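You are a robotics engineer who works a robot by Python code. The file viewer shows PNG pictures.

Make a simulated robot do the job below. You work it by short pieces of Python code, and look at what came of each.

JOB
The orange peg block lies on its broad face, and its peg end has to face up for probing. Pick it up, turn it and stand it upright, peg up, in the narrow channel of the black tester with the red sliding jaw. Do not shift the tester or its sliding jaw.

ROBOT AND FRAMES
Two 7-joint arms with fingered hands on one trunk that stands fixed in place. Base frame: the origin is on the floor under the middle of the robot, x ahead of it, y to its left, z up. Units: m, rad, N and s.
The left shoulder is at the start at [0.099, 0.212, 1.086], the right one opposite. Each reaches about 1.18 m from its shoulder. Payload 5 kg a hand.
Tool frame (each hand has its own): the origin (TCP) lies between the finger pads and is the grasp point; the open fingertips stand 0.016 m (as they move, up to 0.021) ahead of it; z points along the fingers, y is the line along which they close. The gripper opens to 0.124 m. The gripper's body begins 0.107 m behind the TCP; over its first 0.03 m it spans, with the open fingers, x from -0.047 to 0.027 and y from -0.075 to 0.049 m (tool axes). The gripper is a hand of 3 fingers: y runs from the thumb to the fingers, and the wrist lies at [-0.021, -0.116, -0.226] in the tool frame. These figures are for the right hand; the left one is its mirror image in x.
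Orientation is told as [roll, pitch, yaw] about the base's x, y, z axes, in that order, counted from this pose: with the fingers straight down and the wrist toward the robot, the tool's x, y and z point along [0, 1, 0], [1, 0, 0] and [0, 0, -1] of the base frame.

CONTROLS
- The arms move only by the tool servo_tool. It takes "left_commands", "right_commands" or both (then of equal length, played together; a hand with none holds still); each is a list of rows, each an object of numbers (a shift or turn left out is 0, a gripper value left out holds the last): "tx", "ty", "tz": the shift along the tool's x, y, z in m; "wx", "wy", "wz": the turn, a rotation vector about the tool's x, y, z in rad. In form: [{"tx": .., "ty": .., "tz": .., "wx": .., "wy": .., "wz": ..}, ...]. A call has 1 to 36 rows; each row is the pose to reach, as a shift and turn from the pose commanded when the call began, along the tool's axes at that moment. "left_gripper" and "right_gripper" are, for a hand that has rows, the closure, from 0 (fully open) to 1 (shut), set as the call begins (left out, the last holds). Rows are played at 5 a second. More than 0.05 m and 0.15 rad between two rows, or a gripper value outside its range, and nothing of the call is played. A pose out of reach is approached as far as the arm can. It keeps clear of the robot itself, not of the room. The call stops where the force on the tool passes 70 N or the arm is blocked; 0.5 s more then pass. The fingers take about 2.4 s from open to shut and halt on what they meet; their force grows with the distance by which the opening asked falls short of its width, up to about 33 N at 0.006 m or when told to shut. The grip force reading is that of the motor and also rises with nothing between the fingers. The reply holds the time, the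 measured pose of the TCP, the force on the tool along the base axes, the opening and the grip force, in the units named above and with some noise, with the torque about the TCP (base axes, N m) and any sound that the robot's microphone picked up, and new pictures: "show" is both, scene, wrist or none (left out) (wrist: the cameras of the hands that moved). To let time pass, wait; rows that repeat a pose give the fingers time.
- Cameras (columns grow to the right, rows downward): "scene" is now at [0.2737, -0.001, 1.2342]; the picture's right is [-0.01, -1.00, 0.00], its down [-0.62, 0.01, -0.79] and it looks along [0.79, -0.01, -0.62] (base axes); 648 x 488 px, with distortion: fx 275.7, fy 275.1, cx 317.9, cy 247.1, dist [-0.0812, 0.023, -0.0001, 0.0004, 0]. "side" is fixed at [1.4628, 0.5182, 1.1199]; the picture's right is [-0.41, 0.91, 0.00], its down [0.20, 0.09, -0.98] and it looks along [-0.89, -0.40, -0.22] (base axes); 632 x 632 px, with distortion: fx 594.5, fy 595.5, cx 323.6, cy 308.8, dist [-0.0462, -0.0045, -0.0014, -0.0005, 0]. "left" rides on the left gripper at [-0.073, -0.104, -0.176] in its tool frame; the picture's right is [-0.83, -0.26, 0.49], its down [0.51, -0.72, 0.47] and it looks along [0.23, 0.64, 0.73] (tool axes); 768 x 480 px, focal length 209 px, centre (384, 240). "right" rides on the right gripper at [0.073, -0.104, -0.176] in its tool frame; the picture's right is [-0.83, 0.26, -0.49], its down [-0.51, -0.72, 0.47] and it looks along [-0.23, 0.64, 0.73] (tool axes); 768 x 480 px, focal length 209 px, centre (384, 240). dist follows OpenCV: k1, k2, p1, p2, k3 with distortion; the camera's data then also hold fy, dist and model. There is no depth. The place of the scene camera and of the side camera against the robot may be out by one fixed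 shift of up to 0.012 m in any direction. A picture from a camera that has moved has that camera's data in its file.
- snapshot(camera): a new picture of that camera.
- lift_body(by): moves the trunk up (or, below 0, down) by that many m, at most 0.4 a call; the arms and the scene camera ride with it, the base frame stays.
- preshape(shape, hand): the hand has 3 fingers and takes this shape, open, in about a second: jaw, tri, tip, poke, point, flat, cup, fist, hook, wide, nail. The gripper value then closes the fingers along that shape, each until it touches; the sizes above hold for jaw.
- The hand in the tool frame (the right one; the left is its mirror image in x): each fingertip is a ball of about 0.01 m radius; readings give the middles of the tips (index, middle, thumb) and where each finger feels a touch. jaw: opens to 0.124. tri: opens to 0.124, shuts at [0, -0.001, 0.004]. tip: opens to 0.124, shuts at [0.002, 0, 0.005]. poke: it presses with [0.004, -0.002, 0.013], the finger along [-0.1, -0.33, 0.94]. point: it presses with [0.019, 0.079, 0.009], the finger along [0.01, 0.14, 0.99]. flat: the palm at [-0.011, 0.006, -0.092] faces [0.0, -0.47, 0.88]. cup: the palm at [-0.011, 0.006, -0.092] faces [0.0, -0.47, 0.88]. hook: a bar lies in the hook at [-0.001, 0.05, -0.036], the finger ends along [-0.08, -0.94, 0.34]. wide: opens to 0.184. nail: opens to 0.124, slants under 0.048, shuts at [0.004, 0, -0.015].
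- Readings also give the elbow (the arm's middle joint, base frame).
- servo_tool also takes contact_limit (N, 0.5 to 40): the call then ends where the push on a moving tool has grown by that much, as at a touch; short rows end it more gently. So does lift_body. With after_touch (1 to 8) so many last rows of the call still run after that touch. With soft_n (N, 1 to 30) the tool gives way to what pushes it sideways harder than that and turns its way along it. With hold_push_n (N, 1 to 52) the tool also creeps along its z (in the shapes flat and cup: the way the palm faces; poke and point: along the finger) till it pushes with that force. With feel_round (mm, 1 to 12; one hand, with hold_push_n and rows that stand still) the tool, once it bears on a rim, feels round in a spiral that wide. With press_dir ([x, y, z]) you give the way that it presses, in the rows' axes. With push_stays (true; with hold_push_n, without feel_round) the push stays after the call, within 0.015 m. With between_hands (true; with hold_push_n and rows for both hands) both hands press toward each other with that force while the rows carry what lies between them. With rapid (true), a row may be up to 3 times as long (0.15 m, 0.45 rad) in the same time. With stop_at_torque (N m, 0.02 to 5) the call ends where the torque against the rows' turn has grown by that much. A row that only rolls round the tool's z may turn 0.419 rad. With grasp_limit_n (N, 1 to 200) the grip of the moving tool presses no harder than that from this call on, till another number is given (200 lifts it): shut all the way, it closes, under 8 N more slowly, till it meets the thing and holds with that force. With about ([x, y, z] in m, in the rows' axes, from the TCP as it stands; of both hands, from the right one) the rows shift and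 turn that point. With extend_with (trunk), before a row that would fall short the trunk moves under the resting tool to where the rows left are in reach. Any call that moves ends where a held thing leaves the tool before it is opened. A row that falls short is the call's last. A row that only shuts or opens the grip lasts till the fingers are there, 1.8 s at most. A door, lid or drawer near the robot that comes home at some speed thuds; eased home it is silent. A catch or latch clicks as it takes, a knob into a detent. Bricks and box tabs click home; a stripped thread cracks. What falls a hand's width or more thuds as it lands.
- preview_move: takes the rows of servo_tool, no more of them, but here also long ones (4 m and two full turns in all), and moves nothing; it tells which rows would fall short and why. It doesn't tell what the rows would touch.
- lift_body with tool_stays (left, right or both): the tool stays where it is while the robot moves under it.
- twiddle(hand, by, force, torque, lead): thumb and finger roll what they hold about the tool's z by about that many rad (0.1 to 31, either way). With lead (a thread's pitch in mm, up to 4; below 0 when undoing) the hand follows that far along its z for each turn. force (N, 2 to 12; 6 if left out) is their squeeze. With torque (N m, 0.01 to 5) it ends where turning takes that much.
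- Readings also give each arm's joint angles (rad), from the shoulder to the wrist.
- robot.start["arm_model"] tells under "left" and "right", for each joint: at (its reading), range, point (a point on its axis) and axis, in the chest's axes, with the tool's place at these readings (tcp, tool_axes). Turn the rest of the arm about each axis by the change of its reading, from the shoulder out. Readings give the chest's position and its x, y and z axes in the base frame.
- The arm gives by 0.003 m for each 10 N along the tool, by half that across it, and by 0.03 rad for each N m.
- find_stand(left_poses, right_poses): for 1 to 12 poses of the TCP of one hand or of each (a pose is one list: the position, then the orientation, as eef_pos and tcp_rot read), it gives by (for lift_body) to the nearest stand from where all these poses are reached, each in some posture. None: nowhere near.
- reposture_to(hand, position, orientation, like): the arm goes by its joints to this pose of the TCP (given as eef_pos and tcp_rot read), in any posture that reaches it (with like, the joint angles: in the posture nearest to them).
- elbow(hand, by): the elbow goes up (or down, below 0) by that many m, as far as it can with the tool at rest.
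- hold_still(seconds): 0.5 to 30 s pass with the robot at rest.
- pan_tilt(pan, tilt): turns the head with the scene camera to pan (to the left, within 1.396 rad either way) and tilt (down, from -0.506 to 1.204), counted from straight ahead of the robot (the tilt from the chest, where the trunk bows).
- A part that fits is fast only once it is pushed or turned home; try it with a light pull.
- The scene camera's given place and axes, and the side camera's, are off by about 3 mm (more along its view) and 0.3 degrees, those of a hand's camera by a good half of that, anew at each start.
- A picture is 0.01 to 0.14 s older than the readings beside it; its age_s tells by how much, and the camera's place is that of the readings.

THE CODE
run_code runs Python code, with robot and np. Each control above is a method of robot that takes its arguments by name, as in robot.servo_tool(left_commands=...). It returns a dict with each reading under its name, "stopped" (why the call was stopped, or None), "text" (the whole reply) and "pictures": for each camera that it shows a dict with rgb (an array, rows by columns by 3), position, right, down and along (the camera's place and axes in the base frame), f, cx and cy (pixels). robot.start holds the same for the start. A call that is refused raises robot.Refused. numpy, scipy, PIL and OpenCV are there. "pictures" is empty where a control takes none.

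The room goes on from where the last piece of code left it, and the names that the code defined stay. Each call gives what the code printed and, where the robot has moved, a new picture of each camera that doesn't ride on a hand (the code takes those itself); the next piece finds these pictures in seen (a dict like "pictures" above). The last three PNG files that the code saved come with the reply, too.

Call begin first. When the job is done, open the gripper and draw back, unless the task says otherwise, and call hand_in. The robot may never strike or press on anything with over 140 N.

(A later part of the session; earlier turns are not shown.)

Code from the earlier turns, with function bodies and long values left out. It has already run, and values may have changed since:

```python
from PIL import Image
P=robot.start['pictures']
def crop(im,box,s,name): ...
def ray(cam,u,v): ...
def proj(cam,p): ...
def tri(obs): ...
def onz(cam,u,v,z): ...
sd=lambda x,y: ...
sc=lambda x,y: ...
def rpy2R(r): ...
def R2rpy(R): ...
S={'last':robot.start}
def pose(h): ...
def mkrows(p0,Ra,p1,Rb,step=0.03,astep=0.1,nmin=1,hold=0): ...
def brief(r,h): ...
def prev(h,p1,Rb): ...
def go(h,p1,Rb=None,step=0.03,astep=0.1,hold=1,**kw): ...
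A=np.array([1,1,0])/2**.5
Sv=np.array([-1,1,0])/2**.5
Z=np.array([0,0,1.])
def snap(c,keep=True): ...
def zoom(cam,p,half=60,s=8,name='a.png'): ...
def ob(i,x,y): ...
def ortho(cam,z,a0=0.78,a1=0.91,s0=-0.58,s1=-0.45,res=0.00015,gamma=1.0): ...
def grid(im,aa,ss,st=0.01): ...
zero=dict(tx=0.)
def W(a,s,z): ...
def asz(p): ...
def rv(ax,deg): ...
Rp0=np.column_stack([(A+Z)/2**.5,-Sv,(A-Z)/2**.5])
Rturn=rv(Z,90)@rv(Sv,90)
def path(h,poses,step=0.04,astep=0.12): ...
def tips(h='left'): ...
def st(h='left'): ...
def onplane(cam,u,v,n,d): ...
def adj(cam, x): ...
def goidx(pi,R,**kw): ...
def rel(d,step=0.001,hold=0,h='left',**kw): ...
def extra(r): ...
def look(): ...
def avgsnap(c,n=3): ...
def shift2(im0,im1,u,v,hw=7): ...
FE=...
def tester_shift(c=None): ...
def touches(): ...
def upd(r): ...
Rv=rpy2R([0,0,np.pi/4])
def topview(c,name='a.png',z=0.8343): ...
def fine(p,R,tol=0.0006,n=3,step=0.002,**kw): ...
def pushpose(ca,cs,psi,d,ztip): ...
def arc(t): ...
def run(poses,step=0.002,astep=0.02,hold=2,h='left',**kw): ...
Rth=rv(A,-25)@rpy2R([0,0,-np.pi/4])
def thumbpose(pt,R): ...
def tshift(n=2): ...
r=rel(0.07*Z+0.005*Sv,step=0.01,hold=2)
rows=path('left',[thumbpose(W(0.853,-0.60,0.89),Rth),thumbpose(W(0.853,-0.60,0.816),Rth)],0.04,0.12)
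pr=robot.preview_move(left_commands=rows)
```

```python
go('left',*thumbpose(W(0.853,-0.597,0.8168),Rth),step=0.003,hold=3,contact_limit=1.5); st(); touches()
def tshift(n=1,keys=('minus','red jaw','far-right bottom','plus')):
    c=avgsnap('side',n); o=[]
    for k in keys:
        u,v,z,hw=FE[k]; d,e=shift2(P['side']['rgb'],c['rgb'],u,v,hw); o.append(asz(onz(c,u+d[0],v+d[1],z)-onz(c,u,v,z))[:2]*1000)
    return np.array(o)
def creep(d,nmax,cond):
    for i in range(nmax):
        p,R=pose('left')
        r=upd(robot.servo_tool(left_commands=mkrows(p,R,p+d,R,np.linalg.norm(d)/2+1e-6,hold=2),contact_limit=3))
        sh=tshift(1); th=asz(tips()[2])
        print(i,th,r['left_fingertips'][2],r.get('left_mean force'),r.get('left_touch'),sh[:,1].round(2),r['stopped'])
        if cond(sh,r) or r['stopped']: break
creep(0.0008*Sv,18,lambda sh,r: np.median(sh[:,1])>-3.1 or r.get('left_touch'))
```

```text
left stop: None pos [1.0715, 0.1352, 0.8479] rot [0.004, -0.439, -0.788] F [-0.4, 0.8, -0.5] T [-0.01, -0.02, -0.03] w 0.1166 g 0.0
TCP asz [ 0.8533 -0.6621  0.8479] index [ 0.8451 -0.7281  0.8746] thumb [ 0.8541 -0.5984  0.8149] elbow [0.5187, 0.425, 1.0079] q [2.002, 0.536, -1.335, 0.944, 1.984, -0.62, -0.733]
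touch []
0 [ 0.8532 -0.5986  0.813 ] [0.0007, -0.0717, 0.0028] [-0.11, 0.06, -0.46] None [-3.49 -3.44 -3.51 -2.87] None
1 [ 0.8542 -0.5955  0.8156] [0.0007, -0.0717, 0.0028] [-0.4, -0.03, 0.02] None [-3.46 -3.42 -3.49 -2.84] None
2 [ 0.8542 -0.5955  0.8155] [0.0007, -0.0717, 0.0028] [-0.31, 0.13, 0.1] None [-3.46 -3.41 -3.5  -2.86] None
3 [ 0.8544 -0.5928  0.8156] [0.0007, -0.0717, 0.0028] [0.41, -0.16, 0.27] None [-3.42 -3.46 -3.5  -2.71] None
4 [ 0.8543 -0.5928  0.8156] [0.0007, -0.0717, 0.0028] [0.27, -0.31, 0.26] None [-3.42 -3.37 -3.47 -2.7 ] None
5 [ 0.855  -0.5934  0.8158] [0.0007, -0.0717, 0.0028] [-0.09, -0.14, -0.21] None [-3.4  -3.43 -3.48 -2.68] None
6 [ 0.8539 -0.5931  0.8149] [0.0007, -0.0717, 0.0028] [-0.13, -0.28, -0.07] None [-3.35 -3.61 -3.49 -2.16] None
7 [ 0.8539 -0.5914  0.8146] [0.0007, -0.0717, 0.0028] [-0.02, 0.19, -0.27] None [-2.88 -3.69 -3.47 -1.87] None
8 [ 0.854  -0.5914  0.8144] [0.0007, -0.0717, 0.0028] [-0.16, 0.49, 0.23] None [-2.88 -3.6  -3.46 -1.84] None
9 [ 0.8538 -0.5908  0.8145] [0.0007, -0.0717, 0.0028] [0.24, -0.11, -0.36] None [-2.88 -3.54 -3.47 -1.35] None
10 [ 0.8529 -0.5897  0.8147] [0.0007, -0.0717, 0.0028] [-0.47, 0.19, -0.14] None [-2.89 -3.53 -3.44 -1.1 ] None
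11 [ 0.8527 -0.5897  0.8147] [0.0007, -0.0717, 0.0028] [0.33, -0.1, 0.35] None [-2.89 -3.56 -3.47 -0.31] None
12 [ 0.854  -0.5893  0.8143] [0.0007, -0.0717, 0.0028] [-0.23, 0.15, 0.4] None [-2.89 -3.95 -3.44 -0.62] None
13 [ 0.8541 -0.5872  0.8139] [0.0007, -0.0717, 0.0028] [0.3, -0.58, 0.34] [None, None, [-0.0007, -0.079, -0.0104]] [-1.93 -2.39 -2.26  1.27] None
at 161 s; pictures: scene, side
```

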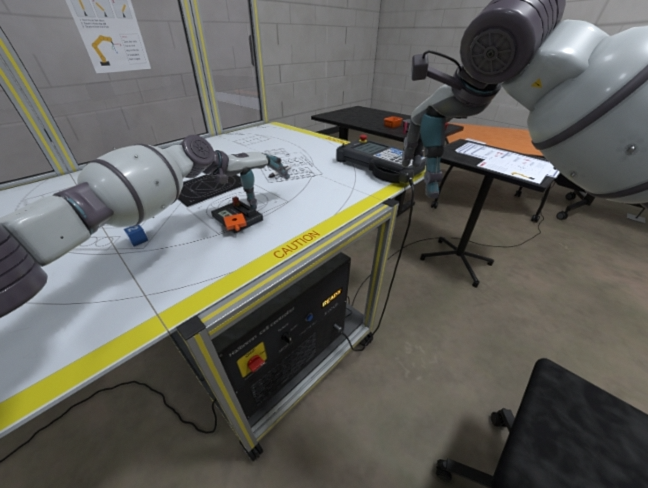

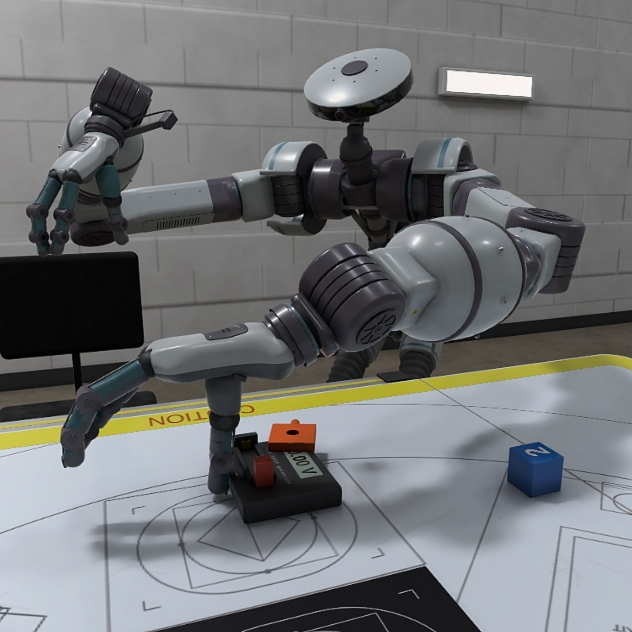

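```python
_ts=tshift
def tshift(n=1,keys=('far-right bottom','far-left bottom','red jaw')): return _ts(n,keys)
creep(0.0004*Sv,10,lambda sh,r: np.median(sh[:,1])>-1.15)
```

```text
0 [ 0.8525 -0.5856  0.815 ] [-0.0008, -0.0725, 0.002] [-0.01, -0.21, 0.31] None [-2.29 -2.7  -2.56] None
1 [ 0.8525 -0.5856  0.815 ] [-0.0008, -0.0725, 0.002] [0.35, -0.29, 0.17] None [-2.29 -2.67 -2.56] None
2 [ 0.8519 -0.5855  0.8152] [-0.0003, -0.0719, 0.002] [0.68, -0.05, -0.18] [None, None, [0.0002, -0.0791, -0.0092]] [-1.37 -1.64 -1.93] None
3 [ 0.852  -0.5837  0.8155] [-0.0013, -0.0725, 0.0026] [0.62, 0.02, -0.28] None [-0.51 -0.43 -0.91] None
at 165 s; pictures: scene, side
```

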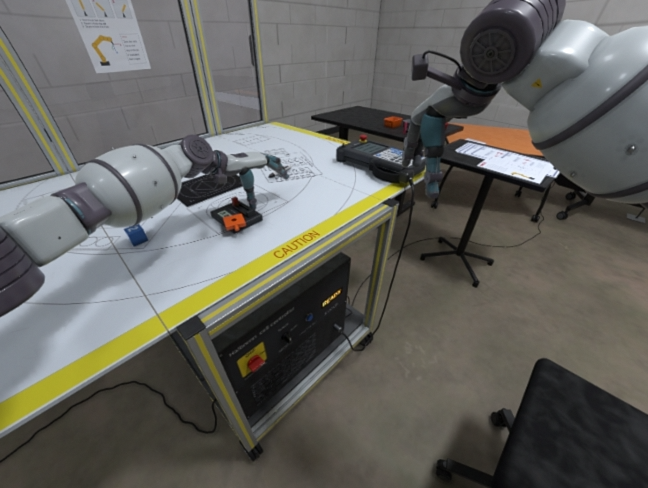

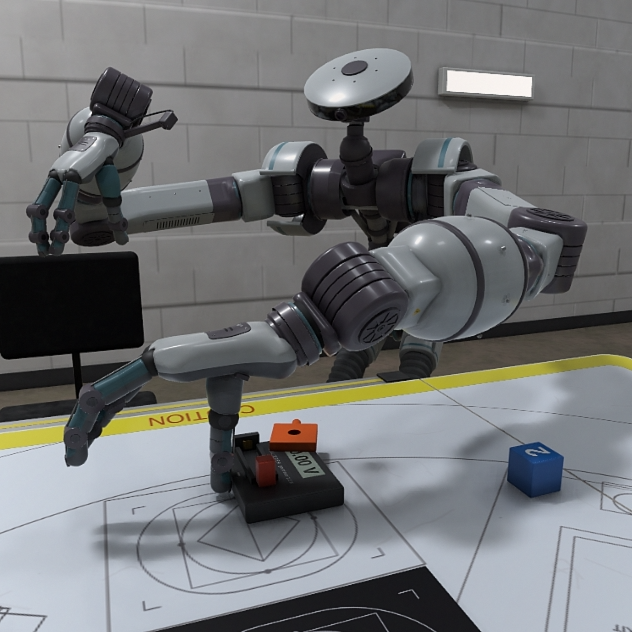

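```python
r=rel(-0.014*Sv+0.001*Z,step=0.004,hold=1)
r=rel(0.09*Z,step=0.012,hold=1); st()
go('left',W(0.88,-0.43,0.94),Rv,hold=1)
go('left',W(0.88,-0.43,0.90),Rv,hold=4); st(); c=snap('left'); topview(c); tester_shift()
```

```text
left stop: None pos [1.0715, 0.1338, 0.8479] rot [0.004, -0.439, -0.788] F [0.9, -0.3, 0.3] T [0.04, 0.01, 0.03] w 0.1169 g 0.1
left stop: None pos [1.0713, 0.1349, 0.939] rot [0.004, -0.439, -0.788] F [0.0, -0.2, -0.2] T [0.04, 0.0, 0.02] w 0.1169 g 0.0
TCP asz [ 0.8529 -0.6621  0.939 ] index [ 0.8448 -0.7281  0.9657] thumb [ 0.8531 -0.5981  0.9065] elbow [0.5248, 0.4278, 1.0573] q [2.108, 0.543, -1.353, 0.956, 1.962, -0.689, -0.637]
left stop: None pos [0.9272, 0.3183, 0.939] rot [-0.004, 0.006, 0.783] F [0.3, -0.1, -0.2] T [0.02, -0.02, -0.03] w 0.1169 g 0.0
left stop: None pos [0.9266, 0.3182, 0.9005] rot [0.003, -0.001, 0.78] F [0.0, 0.6, 0.5] T [0.01, -0.02, 0.01] w 0.1169 g 0.0
TCP asz [ 0.8802 -0.4302  0.9005] index [ 0.9513 -0.4386  0.8966] thumb [ 0.8084 -0.4298  0.8982] elbow [0.4689, 0.5027, 1.1797] q [2.473, 0.721, -1.922, 1.461, 1.14, -1.401, 1.574]
far-right bottom   px [-0.28  0.12] mm a,s [ 0.1 -0.3] res 0.00
far-left bottom    px [-0.56 -0.06] mm a,s [-0.3 -0.5] res 0.00
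near-right top     px [-0.3  -0.05] mm a,s [-0.2 -0.3] res 0.00
minus              px [-0.47  0.02] mm a,s [-0.1 -0.5] res 0.01
plus               px [-0.27 -0.  ] mm a,s [-0.1 -0.3] res 0.01
red jaw            px [-0.58 -0.02] mm a,s [-0.2 -0.5] res 0.01
cube               px [-0.19  0.07] mm a,s [ 0.  -0.3] res 0.10
table dot          px [ 0.   -0.05] mm a,s [-0.1  0. ] res 0.01
at 175 s; pictures: scene, side, a.png
```

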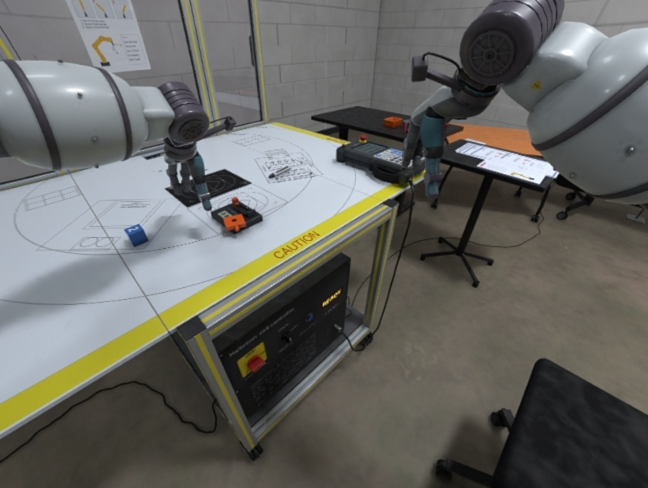

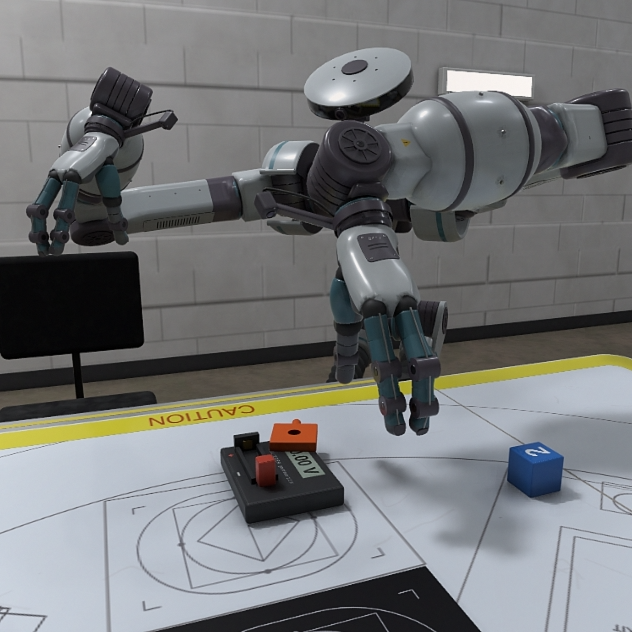

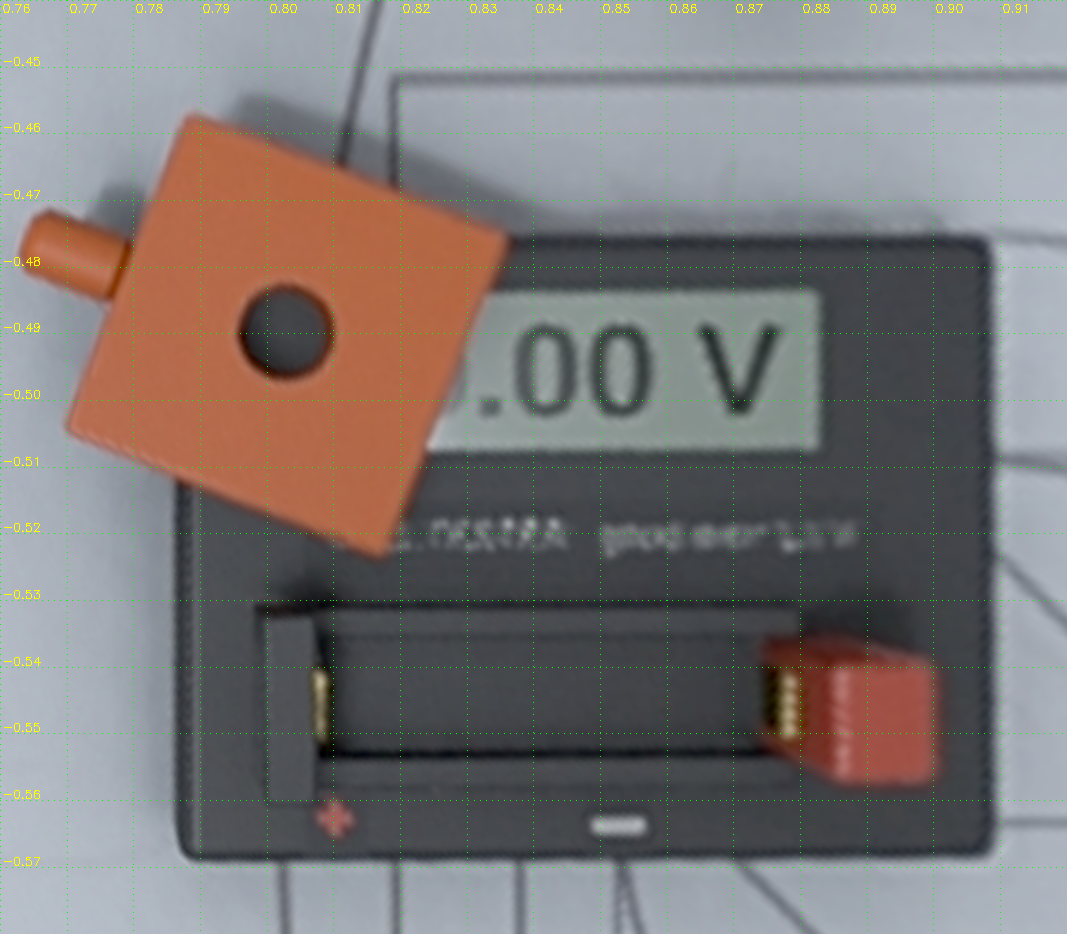

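```python
psi=-21.8; Rb=rv(Z,psi); ah=Rb@A; sh_=Rb@Sv
Cb=W(0.8029,-0.4898,0.829)
Rpick=Rb@Rp0
Gp=Cb-0.0170*ah            # pinch point
Tmid=np.array([-0.0003,0.0003,0.004])
Ppick=Gp-Rpick@Tmid
Rplace=Rturn@Rp0
rows=path('left',[(Ppick+0.09*Z,Rpick),(Ppick,Rpick),(Ppick+0.1*Z,Rpick),(W(0.84,-0.5445,0.95),Rplace),(W(0.84,-0.5445,0.865),Rplace)],0.06,0.15)
pr=robot.preview_move(left_commands=rows); print(len(rows),pr['text'])
r=rel(0.04*Z,step=0.02)
r=upd(robot.preshape(shape='tip',hand='left'))
go('left',Ppick+0.09*Z,Rpick,hold=3,left_gripper=0.42); st(); print(S['last']['left_fingertips'])
```

```text
36 every row is in reach
left fingertips at the last pose, as now bent (base frame): [[1.036, 0.254, 0.868], [1.025, 0.266, 0.85], [0.93, 0.157, 0.863]]
left stop: None pos [0.9283, 0.3191, 0.9398] rot [0.003, -0.001, 0.78] F [1.1, -0.3, -0.3] T [-0.02, 0.02, -0.01] w 0.1169 g 0.0
left stop: None pos [0.8943, 0.2121, 0.9218] rot [0.788, -0.003, -1.159] F [0.2, 0.5, 0.6] T [0.01, 0.0, 0.03] w 0.0714 g 0.1
TCP asz [ 0.7823 -0.4824  0.9218] index [ 0.7697 -0.5265  0.9187] thumb [ 0.8019 -0.4401  0.9183] elbow [0.4026, 0.564, 1.1928] q [2.599, 0.892, -2.065, 1.831, 1.0, -0.546, -0.079]
[[0.0008, 0.0457, 0.0054], [0.0129, -0.0036, -0.057], [-0.0004, -0.0465, 0.0043]]
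at 184 s; pictures: scene, side
```

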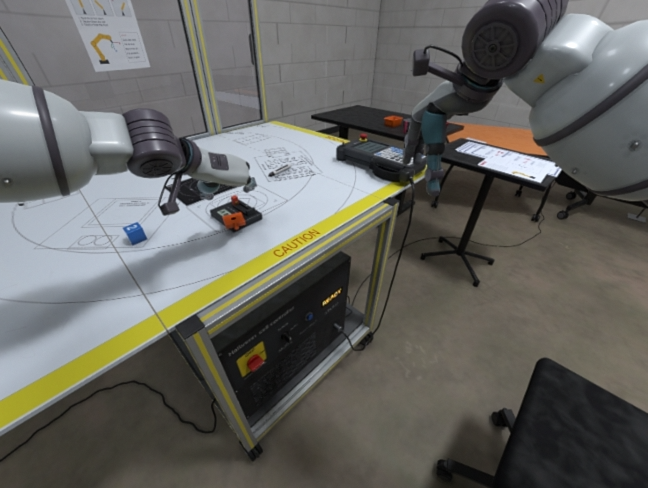

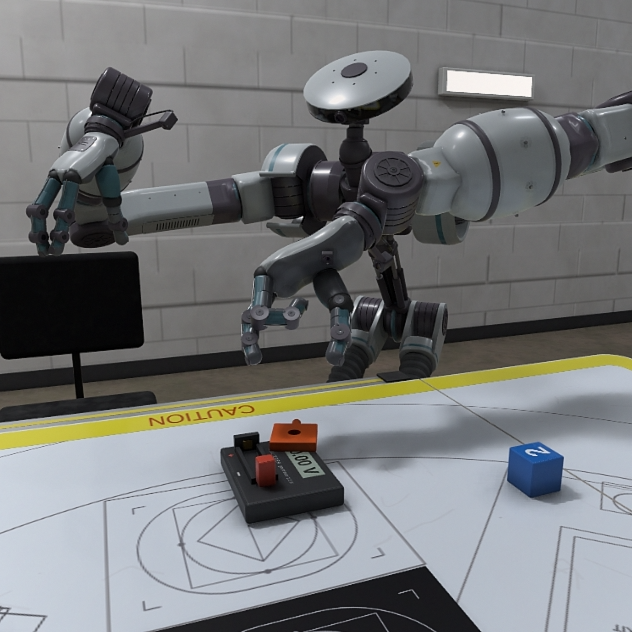

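```python
def inblk(p): d=np.array(p)-Cb; return np.array([d@ah,d@sh_,d[...,2]]).T*1000
go('left',Ppick+0.025*Z,Rpick,step=0.01,hold=3,contact_limit=2); print(inblk(tips()))
go('left',Ppick,Rpick,step=0.003,hold=4,contact_limit=1.0); st(); print(inblk(tips())); touches()
def look():
    c=snap('left'); zoom(c,pose('left')[0]+W(0.008,-0.004,0),70,7,'a.png')
    c=snap('side',False); zoom(c,pose('left')[0]+0.02*A,70,7,'b.png')
look()
```

```text
left stop: None pos [0.8969, 0.2144, 0.857] rot [0.789, -0.002, -1.166] F [-0.3, 0.0, -0.1] T [-0.01, -0.02, -0.02] w 0.0714 g 0.0
[[-14.1533 -45.3697  24.8545]
 [-49.9044   4.0396  77.3068]
 [-15.7684  46.8302  24.5936]]
left stop: None pos [0.8968, 0.2148, 0.8324] rot [0.786, 0.004, -1.167] F [-0.5, 0.4, 0.3] T [-0.03, 0.04, 0.01] w 0.0714 g 0.1
TCP asz [ 0.786  -0.4822  0.8324] index [ 0.7731 -0.5263  0.829 ] thumb [ 0.8059 -0.4401  0.8293] elbow [0.4166, 0.5635, 1.1395] q [2.402, 0.892, -2.018, 1.803, 0.777, -0.506, 0.031]
[[-14.1431 -44.9472  -0.0328]
 [-49.6873   4.1816  52.822 ]
 [-15.6661  47.2541   0.2643]]
touch []
a.png origin 311 218 scale 7
b.png origin 223 367 scale 7
at 190 s; pictures: scene, side, a.png, b.png
```

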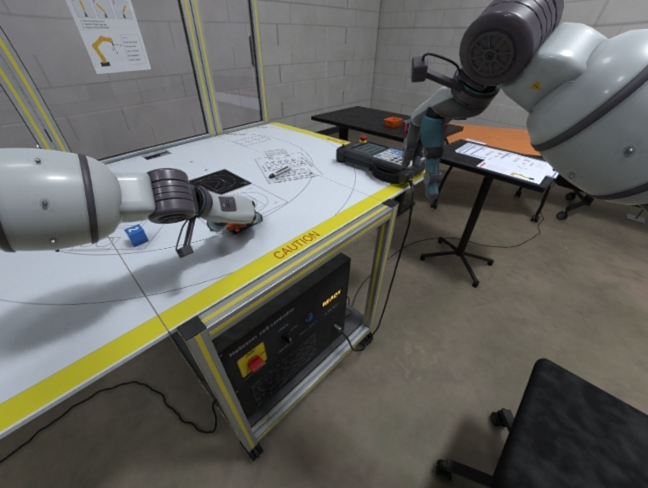

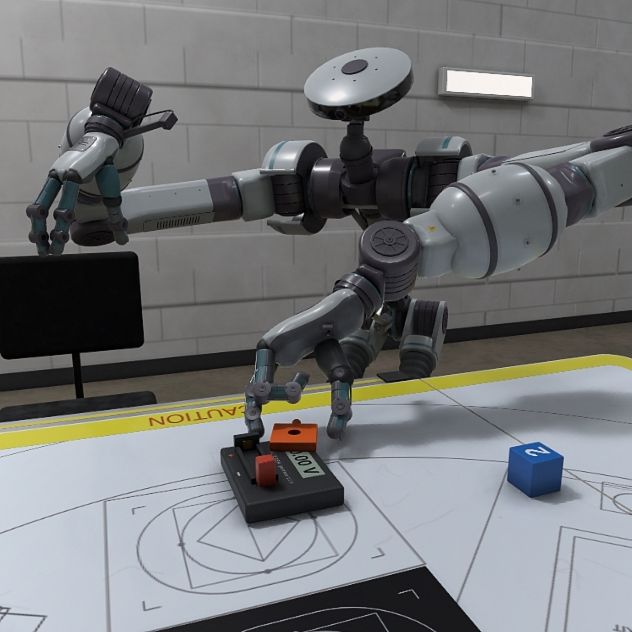

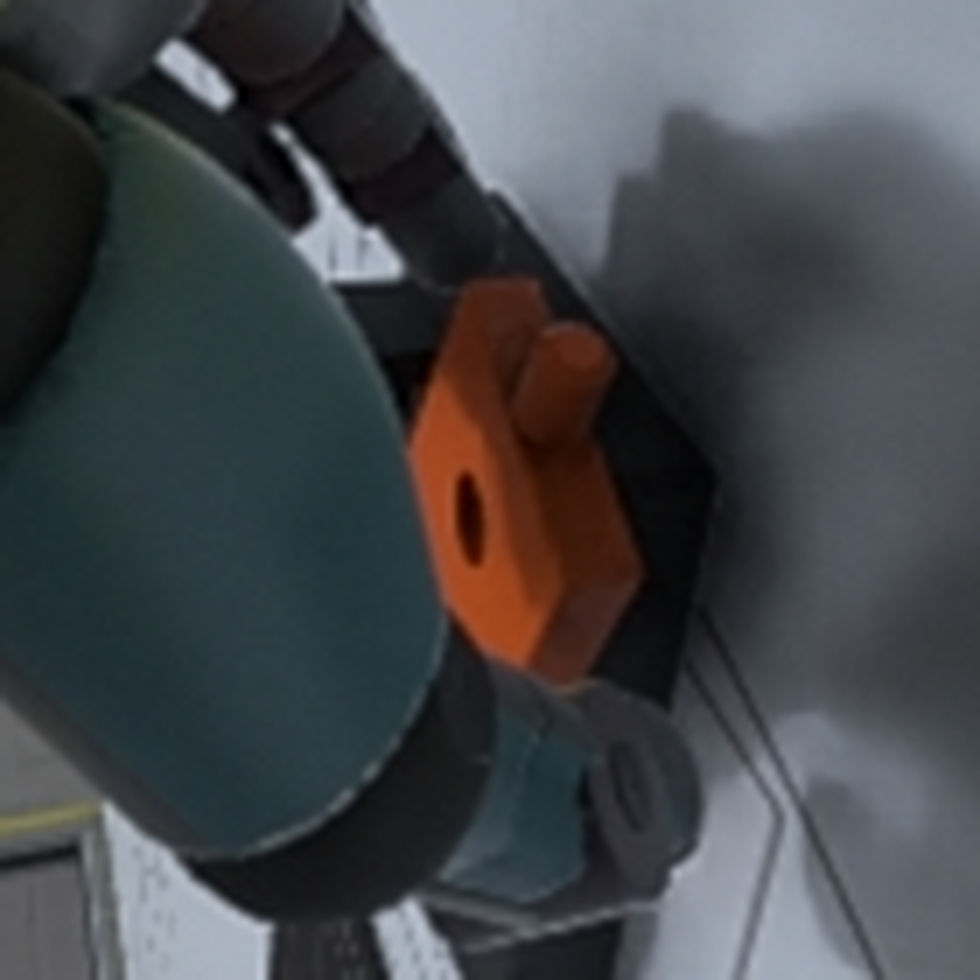

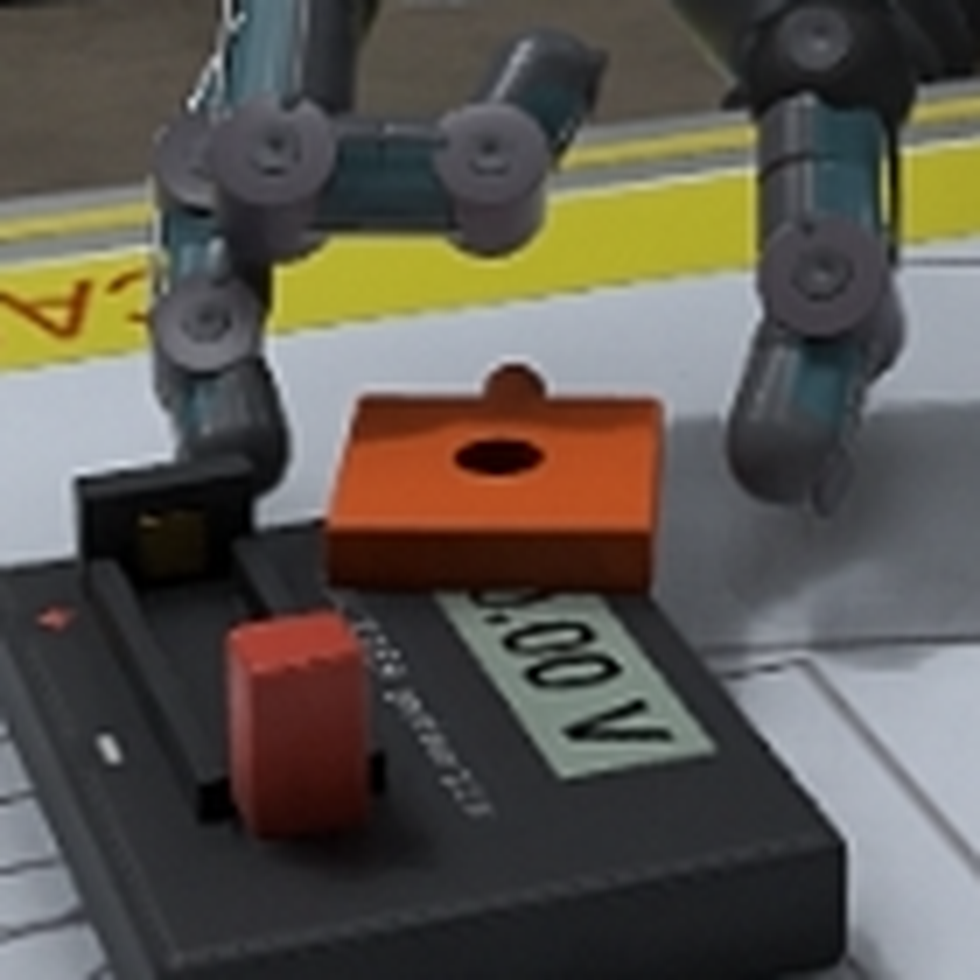

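```python
r=upd(robot.servo_tool(left_commands=[zero]*14,left_gripper=1.0,grasp_limit_n=5)); brief(r,'left'); extra(r); print(inblk(tips()))
p,R=pose('left'); print([None if t is None else inblk(p+R@np.array(t)) for t in r['left_touch']])
print(tshift().round(1).tolist()); look()
```

```text
left stop: None pos [0.8967, 0.2148, 0.8326] rot [0.786, 0.004, -1.167] F [0.5, 0.4, 1.2] T [0.0, 0.02, 0.01] w 0.0461 g 4.9
['time_s: 194.2', 'left_mean force: [0.07, 0.01, 0.13]', 'left_width: 0.0461', 'left_grasp_force: 4.9', 'left_fingertips: [[-0.0013, 0.0324, 0.0053], [0.0134, -0.0034, -0.0689], [0.0004, -0.0361, 0.0035]]', 'left_touch: [[-0.0008, 0.0252, 0.0054], -, [0.0005, -0.0273, 0.003]]', "left joints allow a turn about the tool's z of: [3.491, -4.363]"]
[[-15.7749 -31.6005  -1.1948]
 [-57.8457   3.995   61.7844]
 [-15.7704  36.889    1.554 ]]
[array([-15.3427, -24.4022,  -0.8829]), None, array([-16.0633,  28.0877,   1.9429])]
[[0.2, -0.3], [-0.4, -0.4], [-0.2, -0.5]]
a.png origin 311 218 scale 7
b.png origin 223 367 scale 7
at 194 s; pictures: scene, side, a.png, b.png
```

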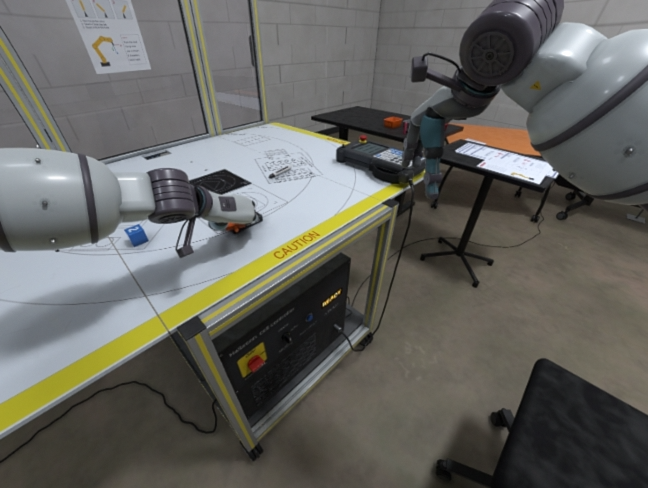

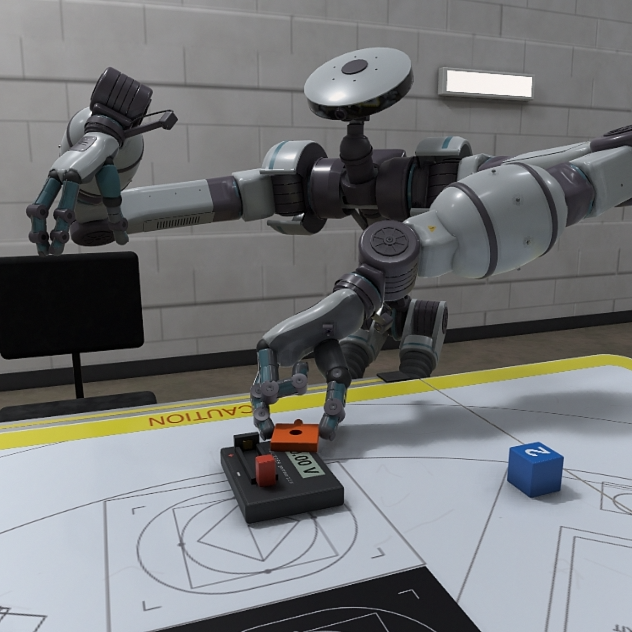

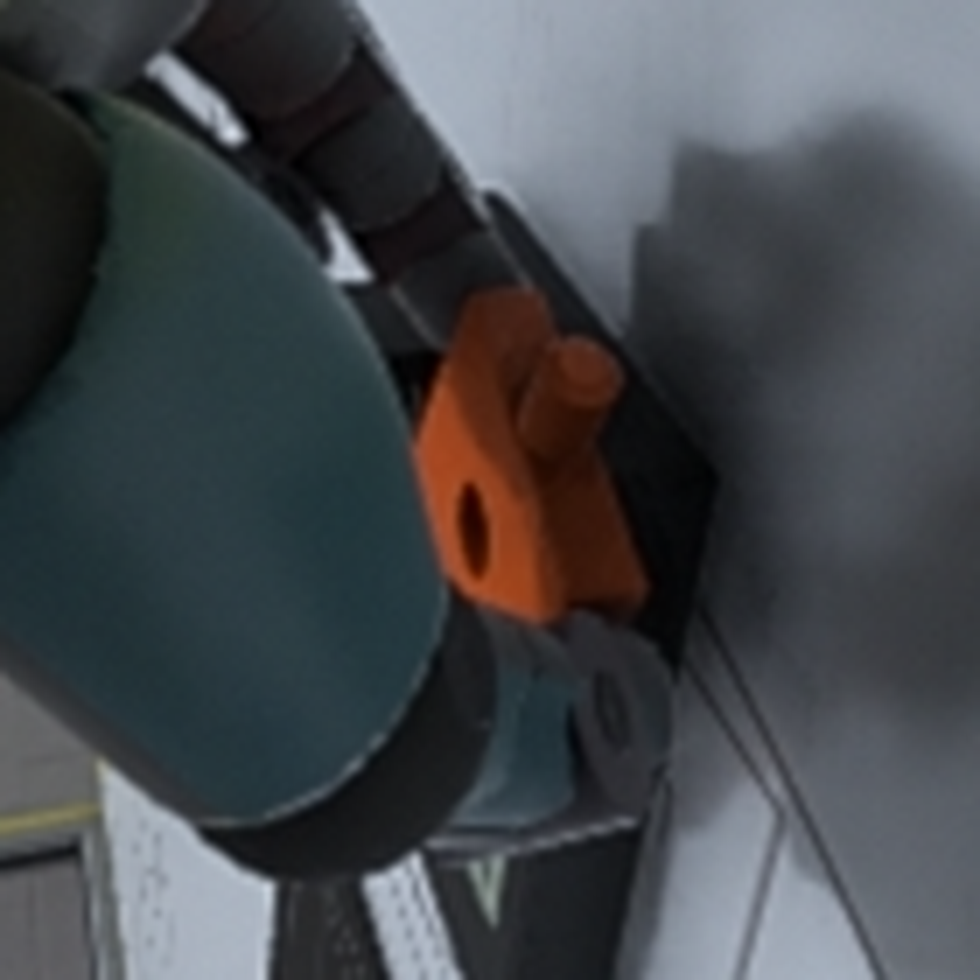

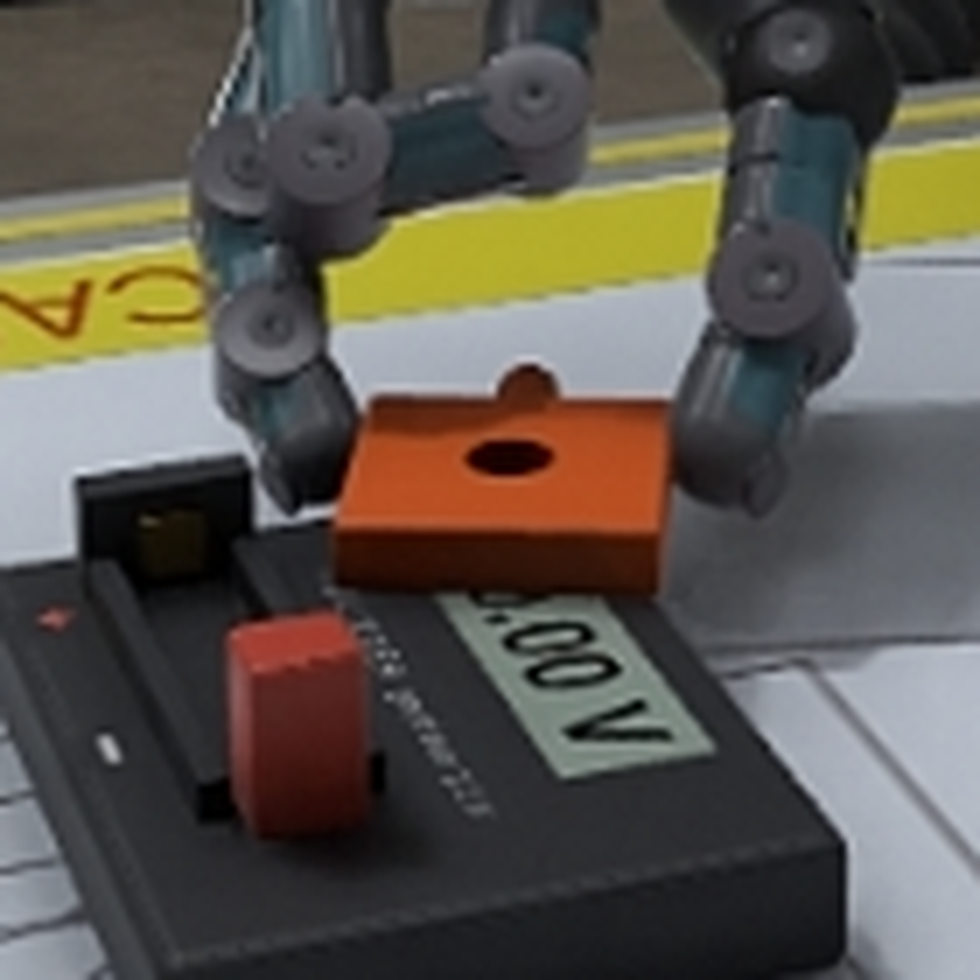

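```python
r=rel(0.005*Z,step=0.001,hold=3); extra(r)
r=upd(robot.servo_tool(left_commands=[zero]*10,left_gripper=1.0,grasp_limit_n=10)); brief(r,'left'); extra(r)
r=upd(robot.hold_still(seconds=3)); extra(r)
look()
```

```text
left stop: None pos [0.8968, 0.2142, 0.8368] rot [0.786, 0.004, -1.167] F [-0.2, 0.9, 0.4] T [-0.01, -0.01, 0.01] w 0.0461 g 5.1
['time_s: 196.1', 'left_mean force: [0.1, 0.01, -0.34]', 'left_width: 0.0461', 'left_grasp_force: 5.1', 'left_fingertips: [[-0.0013, 0.0324, 0.0053], [0.0134, -0.0034, -0.0689], [0.0004, -0.0361, 0.0035]]', 'left_touch: [[-0.0011, 0.0254, 0.0051], -, [-0.0004, -0.0275, 0.0039]]', "left joints allow a turn about the tool's z of: [3.491, -4.189]"]
left stop: None pos [0.8968, 0.2142, 0.8368] rot [0.786, 0.004, -1.167] F [0.6, 0.8, -0.9] T [0.01, 0.0, -0.01] w 0.0455 g 10.2
['time_s: 198.2', 'left_mean force: [0.14, -0.02, -0.34]', 'left_width: 0.0455', 'left_grasp_force: 10.2', 'left_fingertips: [[-0.0013, 0.0324, 0.0053], [0.0133, -0.002, -0.0713], [0.0006, -0.0348, 0.0041]]', 'left_touch: [[-0.0005, 0.0251, 0.0048], -, [0.0002, -0.0275, 0.0043]]', "left joints allow a turn about the tool's z of: [3.491, -4.189]"]
['time_s: 201.2', 'left_mean force: [0.03, 0.05, -0.45]', 'left_width: 0.0455', 'left_grasp_force: 9.7', 'left_fingertips: [[-0.0013, 0.0324, 0.0053], [0.0133, -0.002, -0.0713], [0.0006, -0.0348, 0.0041]]', 'left_touch: [[-0.001, 0.0253, 0.0049], -, [-0.0004, -0.0264, 0.0046]]']
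a.png origin 311 217 scale 7
b.png origin 223 363 scale 7
at 201 s; pictures: scene, side, a.png, b.png
```

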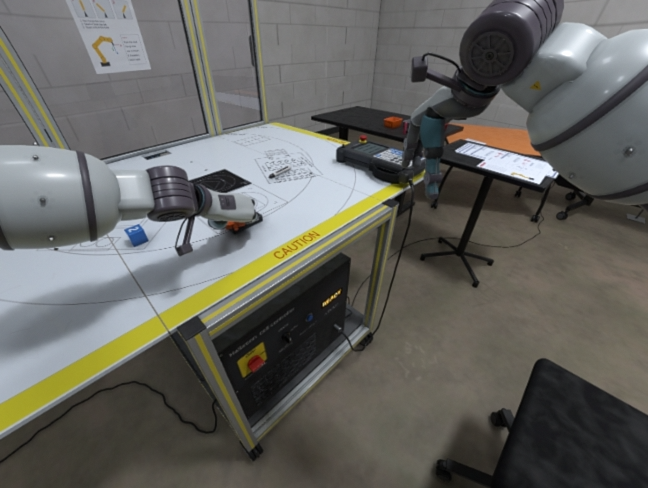

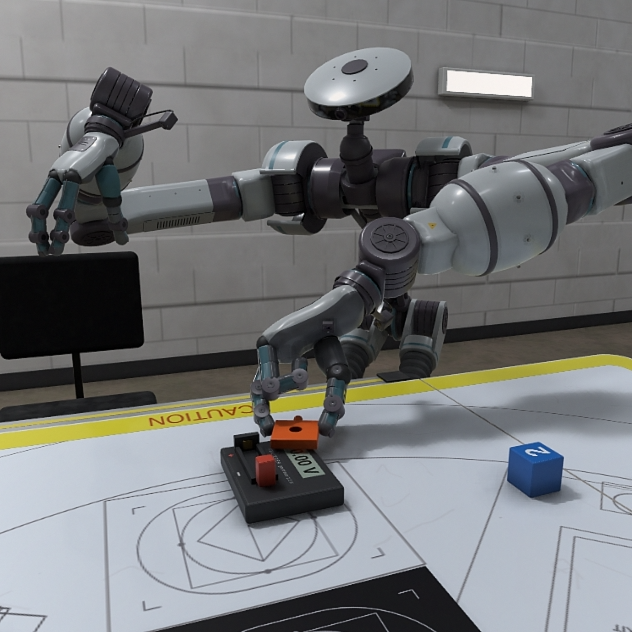

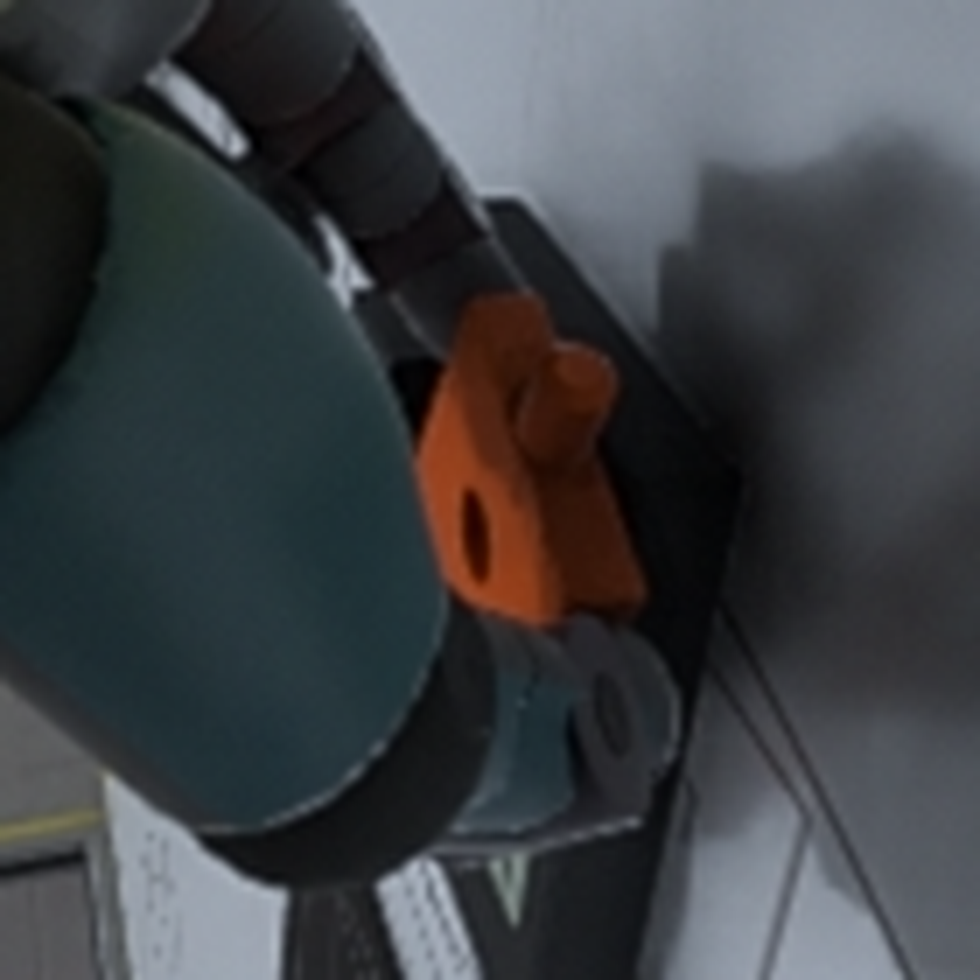

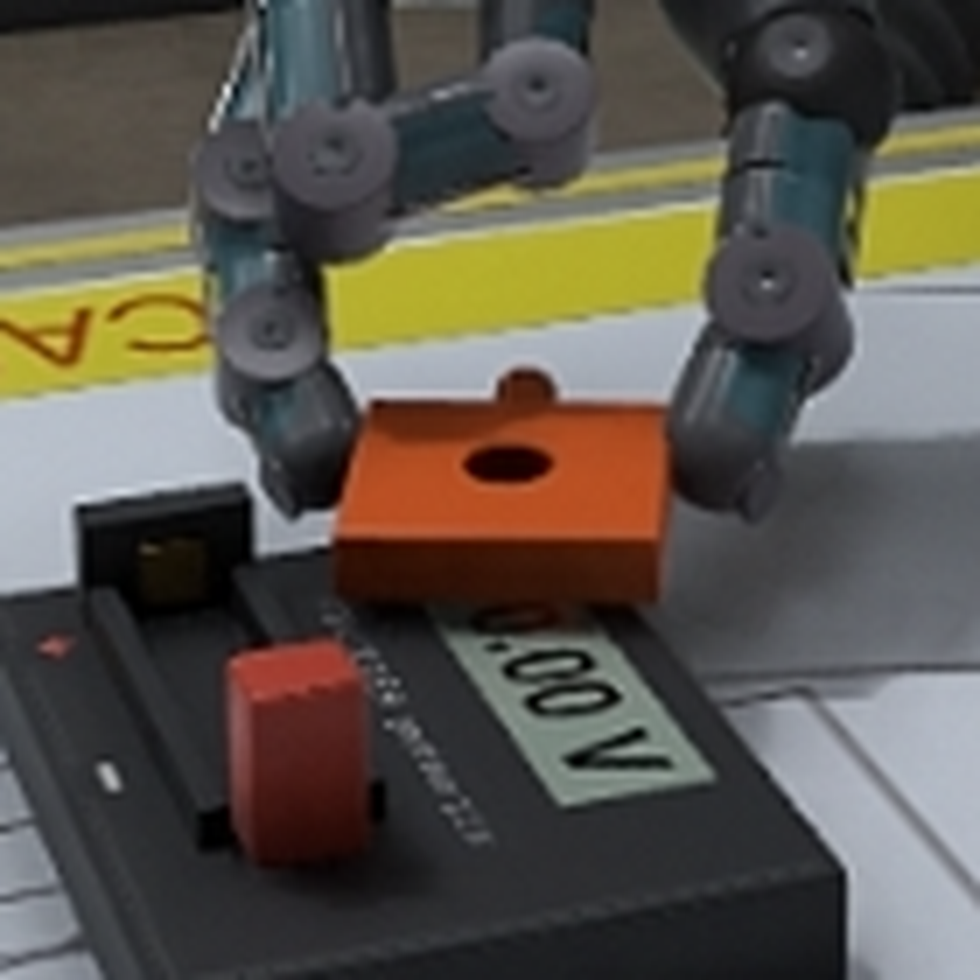

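```python
r=rel(0.07*Z,step=0.007,hold=1); extra(r)
p,R=pose('left')
pt=W(0.79,-0.50,0.915)
rows=mkrows(p,R,pt,Rplace,0.01,0.075,hold=2); print(len(rows))
pr=robot.preview_move(left_commands=rows[:36]); print(pr['text'])
if 'every row is in reach' in pr['text'] and len(rows)<=36:
    r=upd(robot.servo_tool(left_commands=rows)); brief(r,'left'); extra(r); st()
look()
```

```text
left stop: None pos [0.8952, 0.2148, 0.9076] rot [0.786, 0.004, -1.167] F [0.2, 0.0, 0.2] T [0.0, 0.0, -0.01] w 0.0455 g 10.1
['time_s: 203.8', 'left_width: 0.0455', 'left_grasp_force: 10.1', 'left_fingertips: [[-0.0013, 0.0324, 0.0053], [0.0133, -0.002, -0.0713], [0.0006, -0.0348, 0.0041]]', 'left_touch: [[-0.0008, 0.0252, 0.0051], -, [0.0002, -0.027, 0.0035]]', "left joints allow a turn about the tool's z of: [3.316, -2.269]"]
34
every row is in reach
left fingertips at the last pose, as now bent (base frame): [[0.939, 0.225, 0.912], [0.87, 0.246, 0.956], [0.89, 0.178, 0.912]]
left stop: None pos [0.9121, 0.2043, 0.914] rot [-0.781, 0.004, 0.786] F [0.0, -0.4, -0.1] T [0.0, 0.0, 0.03] w 0.0454 g 9.9
['time_s: 210.7', 'left_mean force: [-0.08, 0.0, 0.0]', 'left_width: 0.0454', 'left_grasp_force: 9.9', 'left_fingertips: [[-0.0013, 0.0324, 0.0053], [0.0133, -0.002, -0.0713], [0.0006, -0.0348, 0.0041]]', 'left_touch: [[-0.001, 0.0249, 0.0059], -, [-0.0006, -0.0274, 0.0038]]', "left joints allow a turn about the tool's z of: [6.283, -1.571]"]
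TCP asz [ 0.7894 -0.5005  0.914 ] index [ 0.8218 -0.5051  0.911 ] thumb [ 0.7546 -0.503   0.9108] elbow [0.409, 0.5749, 1.0362] q [2.026, 0.929, -1.4, 1.854, 0.634, -1.107, 2.162]
a.png origin 316 208 scale 7
b.png origin 207 301 scale 7
at 211 s; pictures: scene, side, a.png, b.png
```

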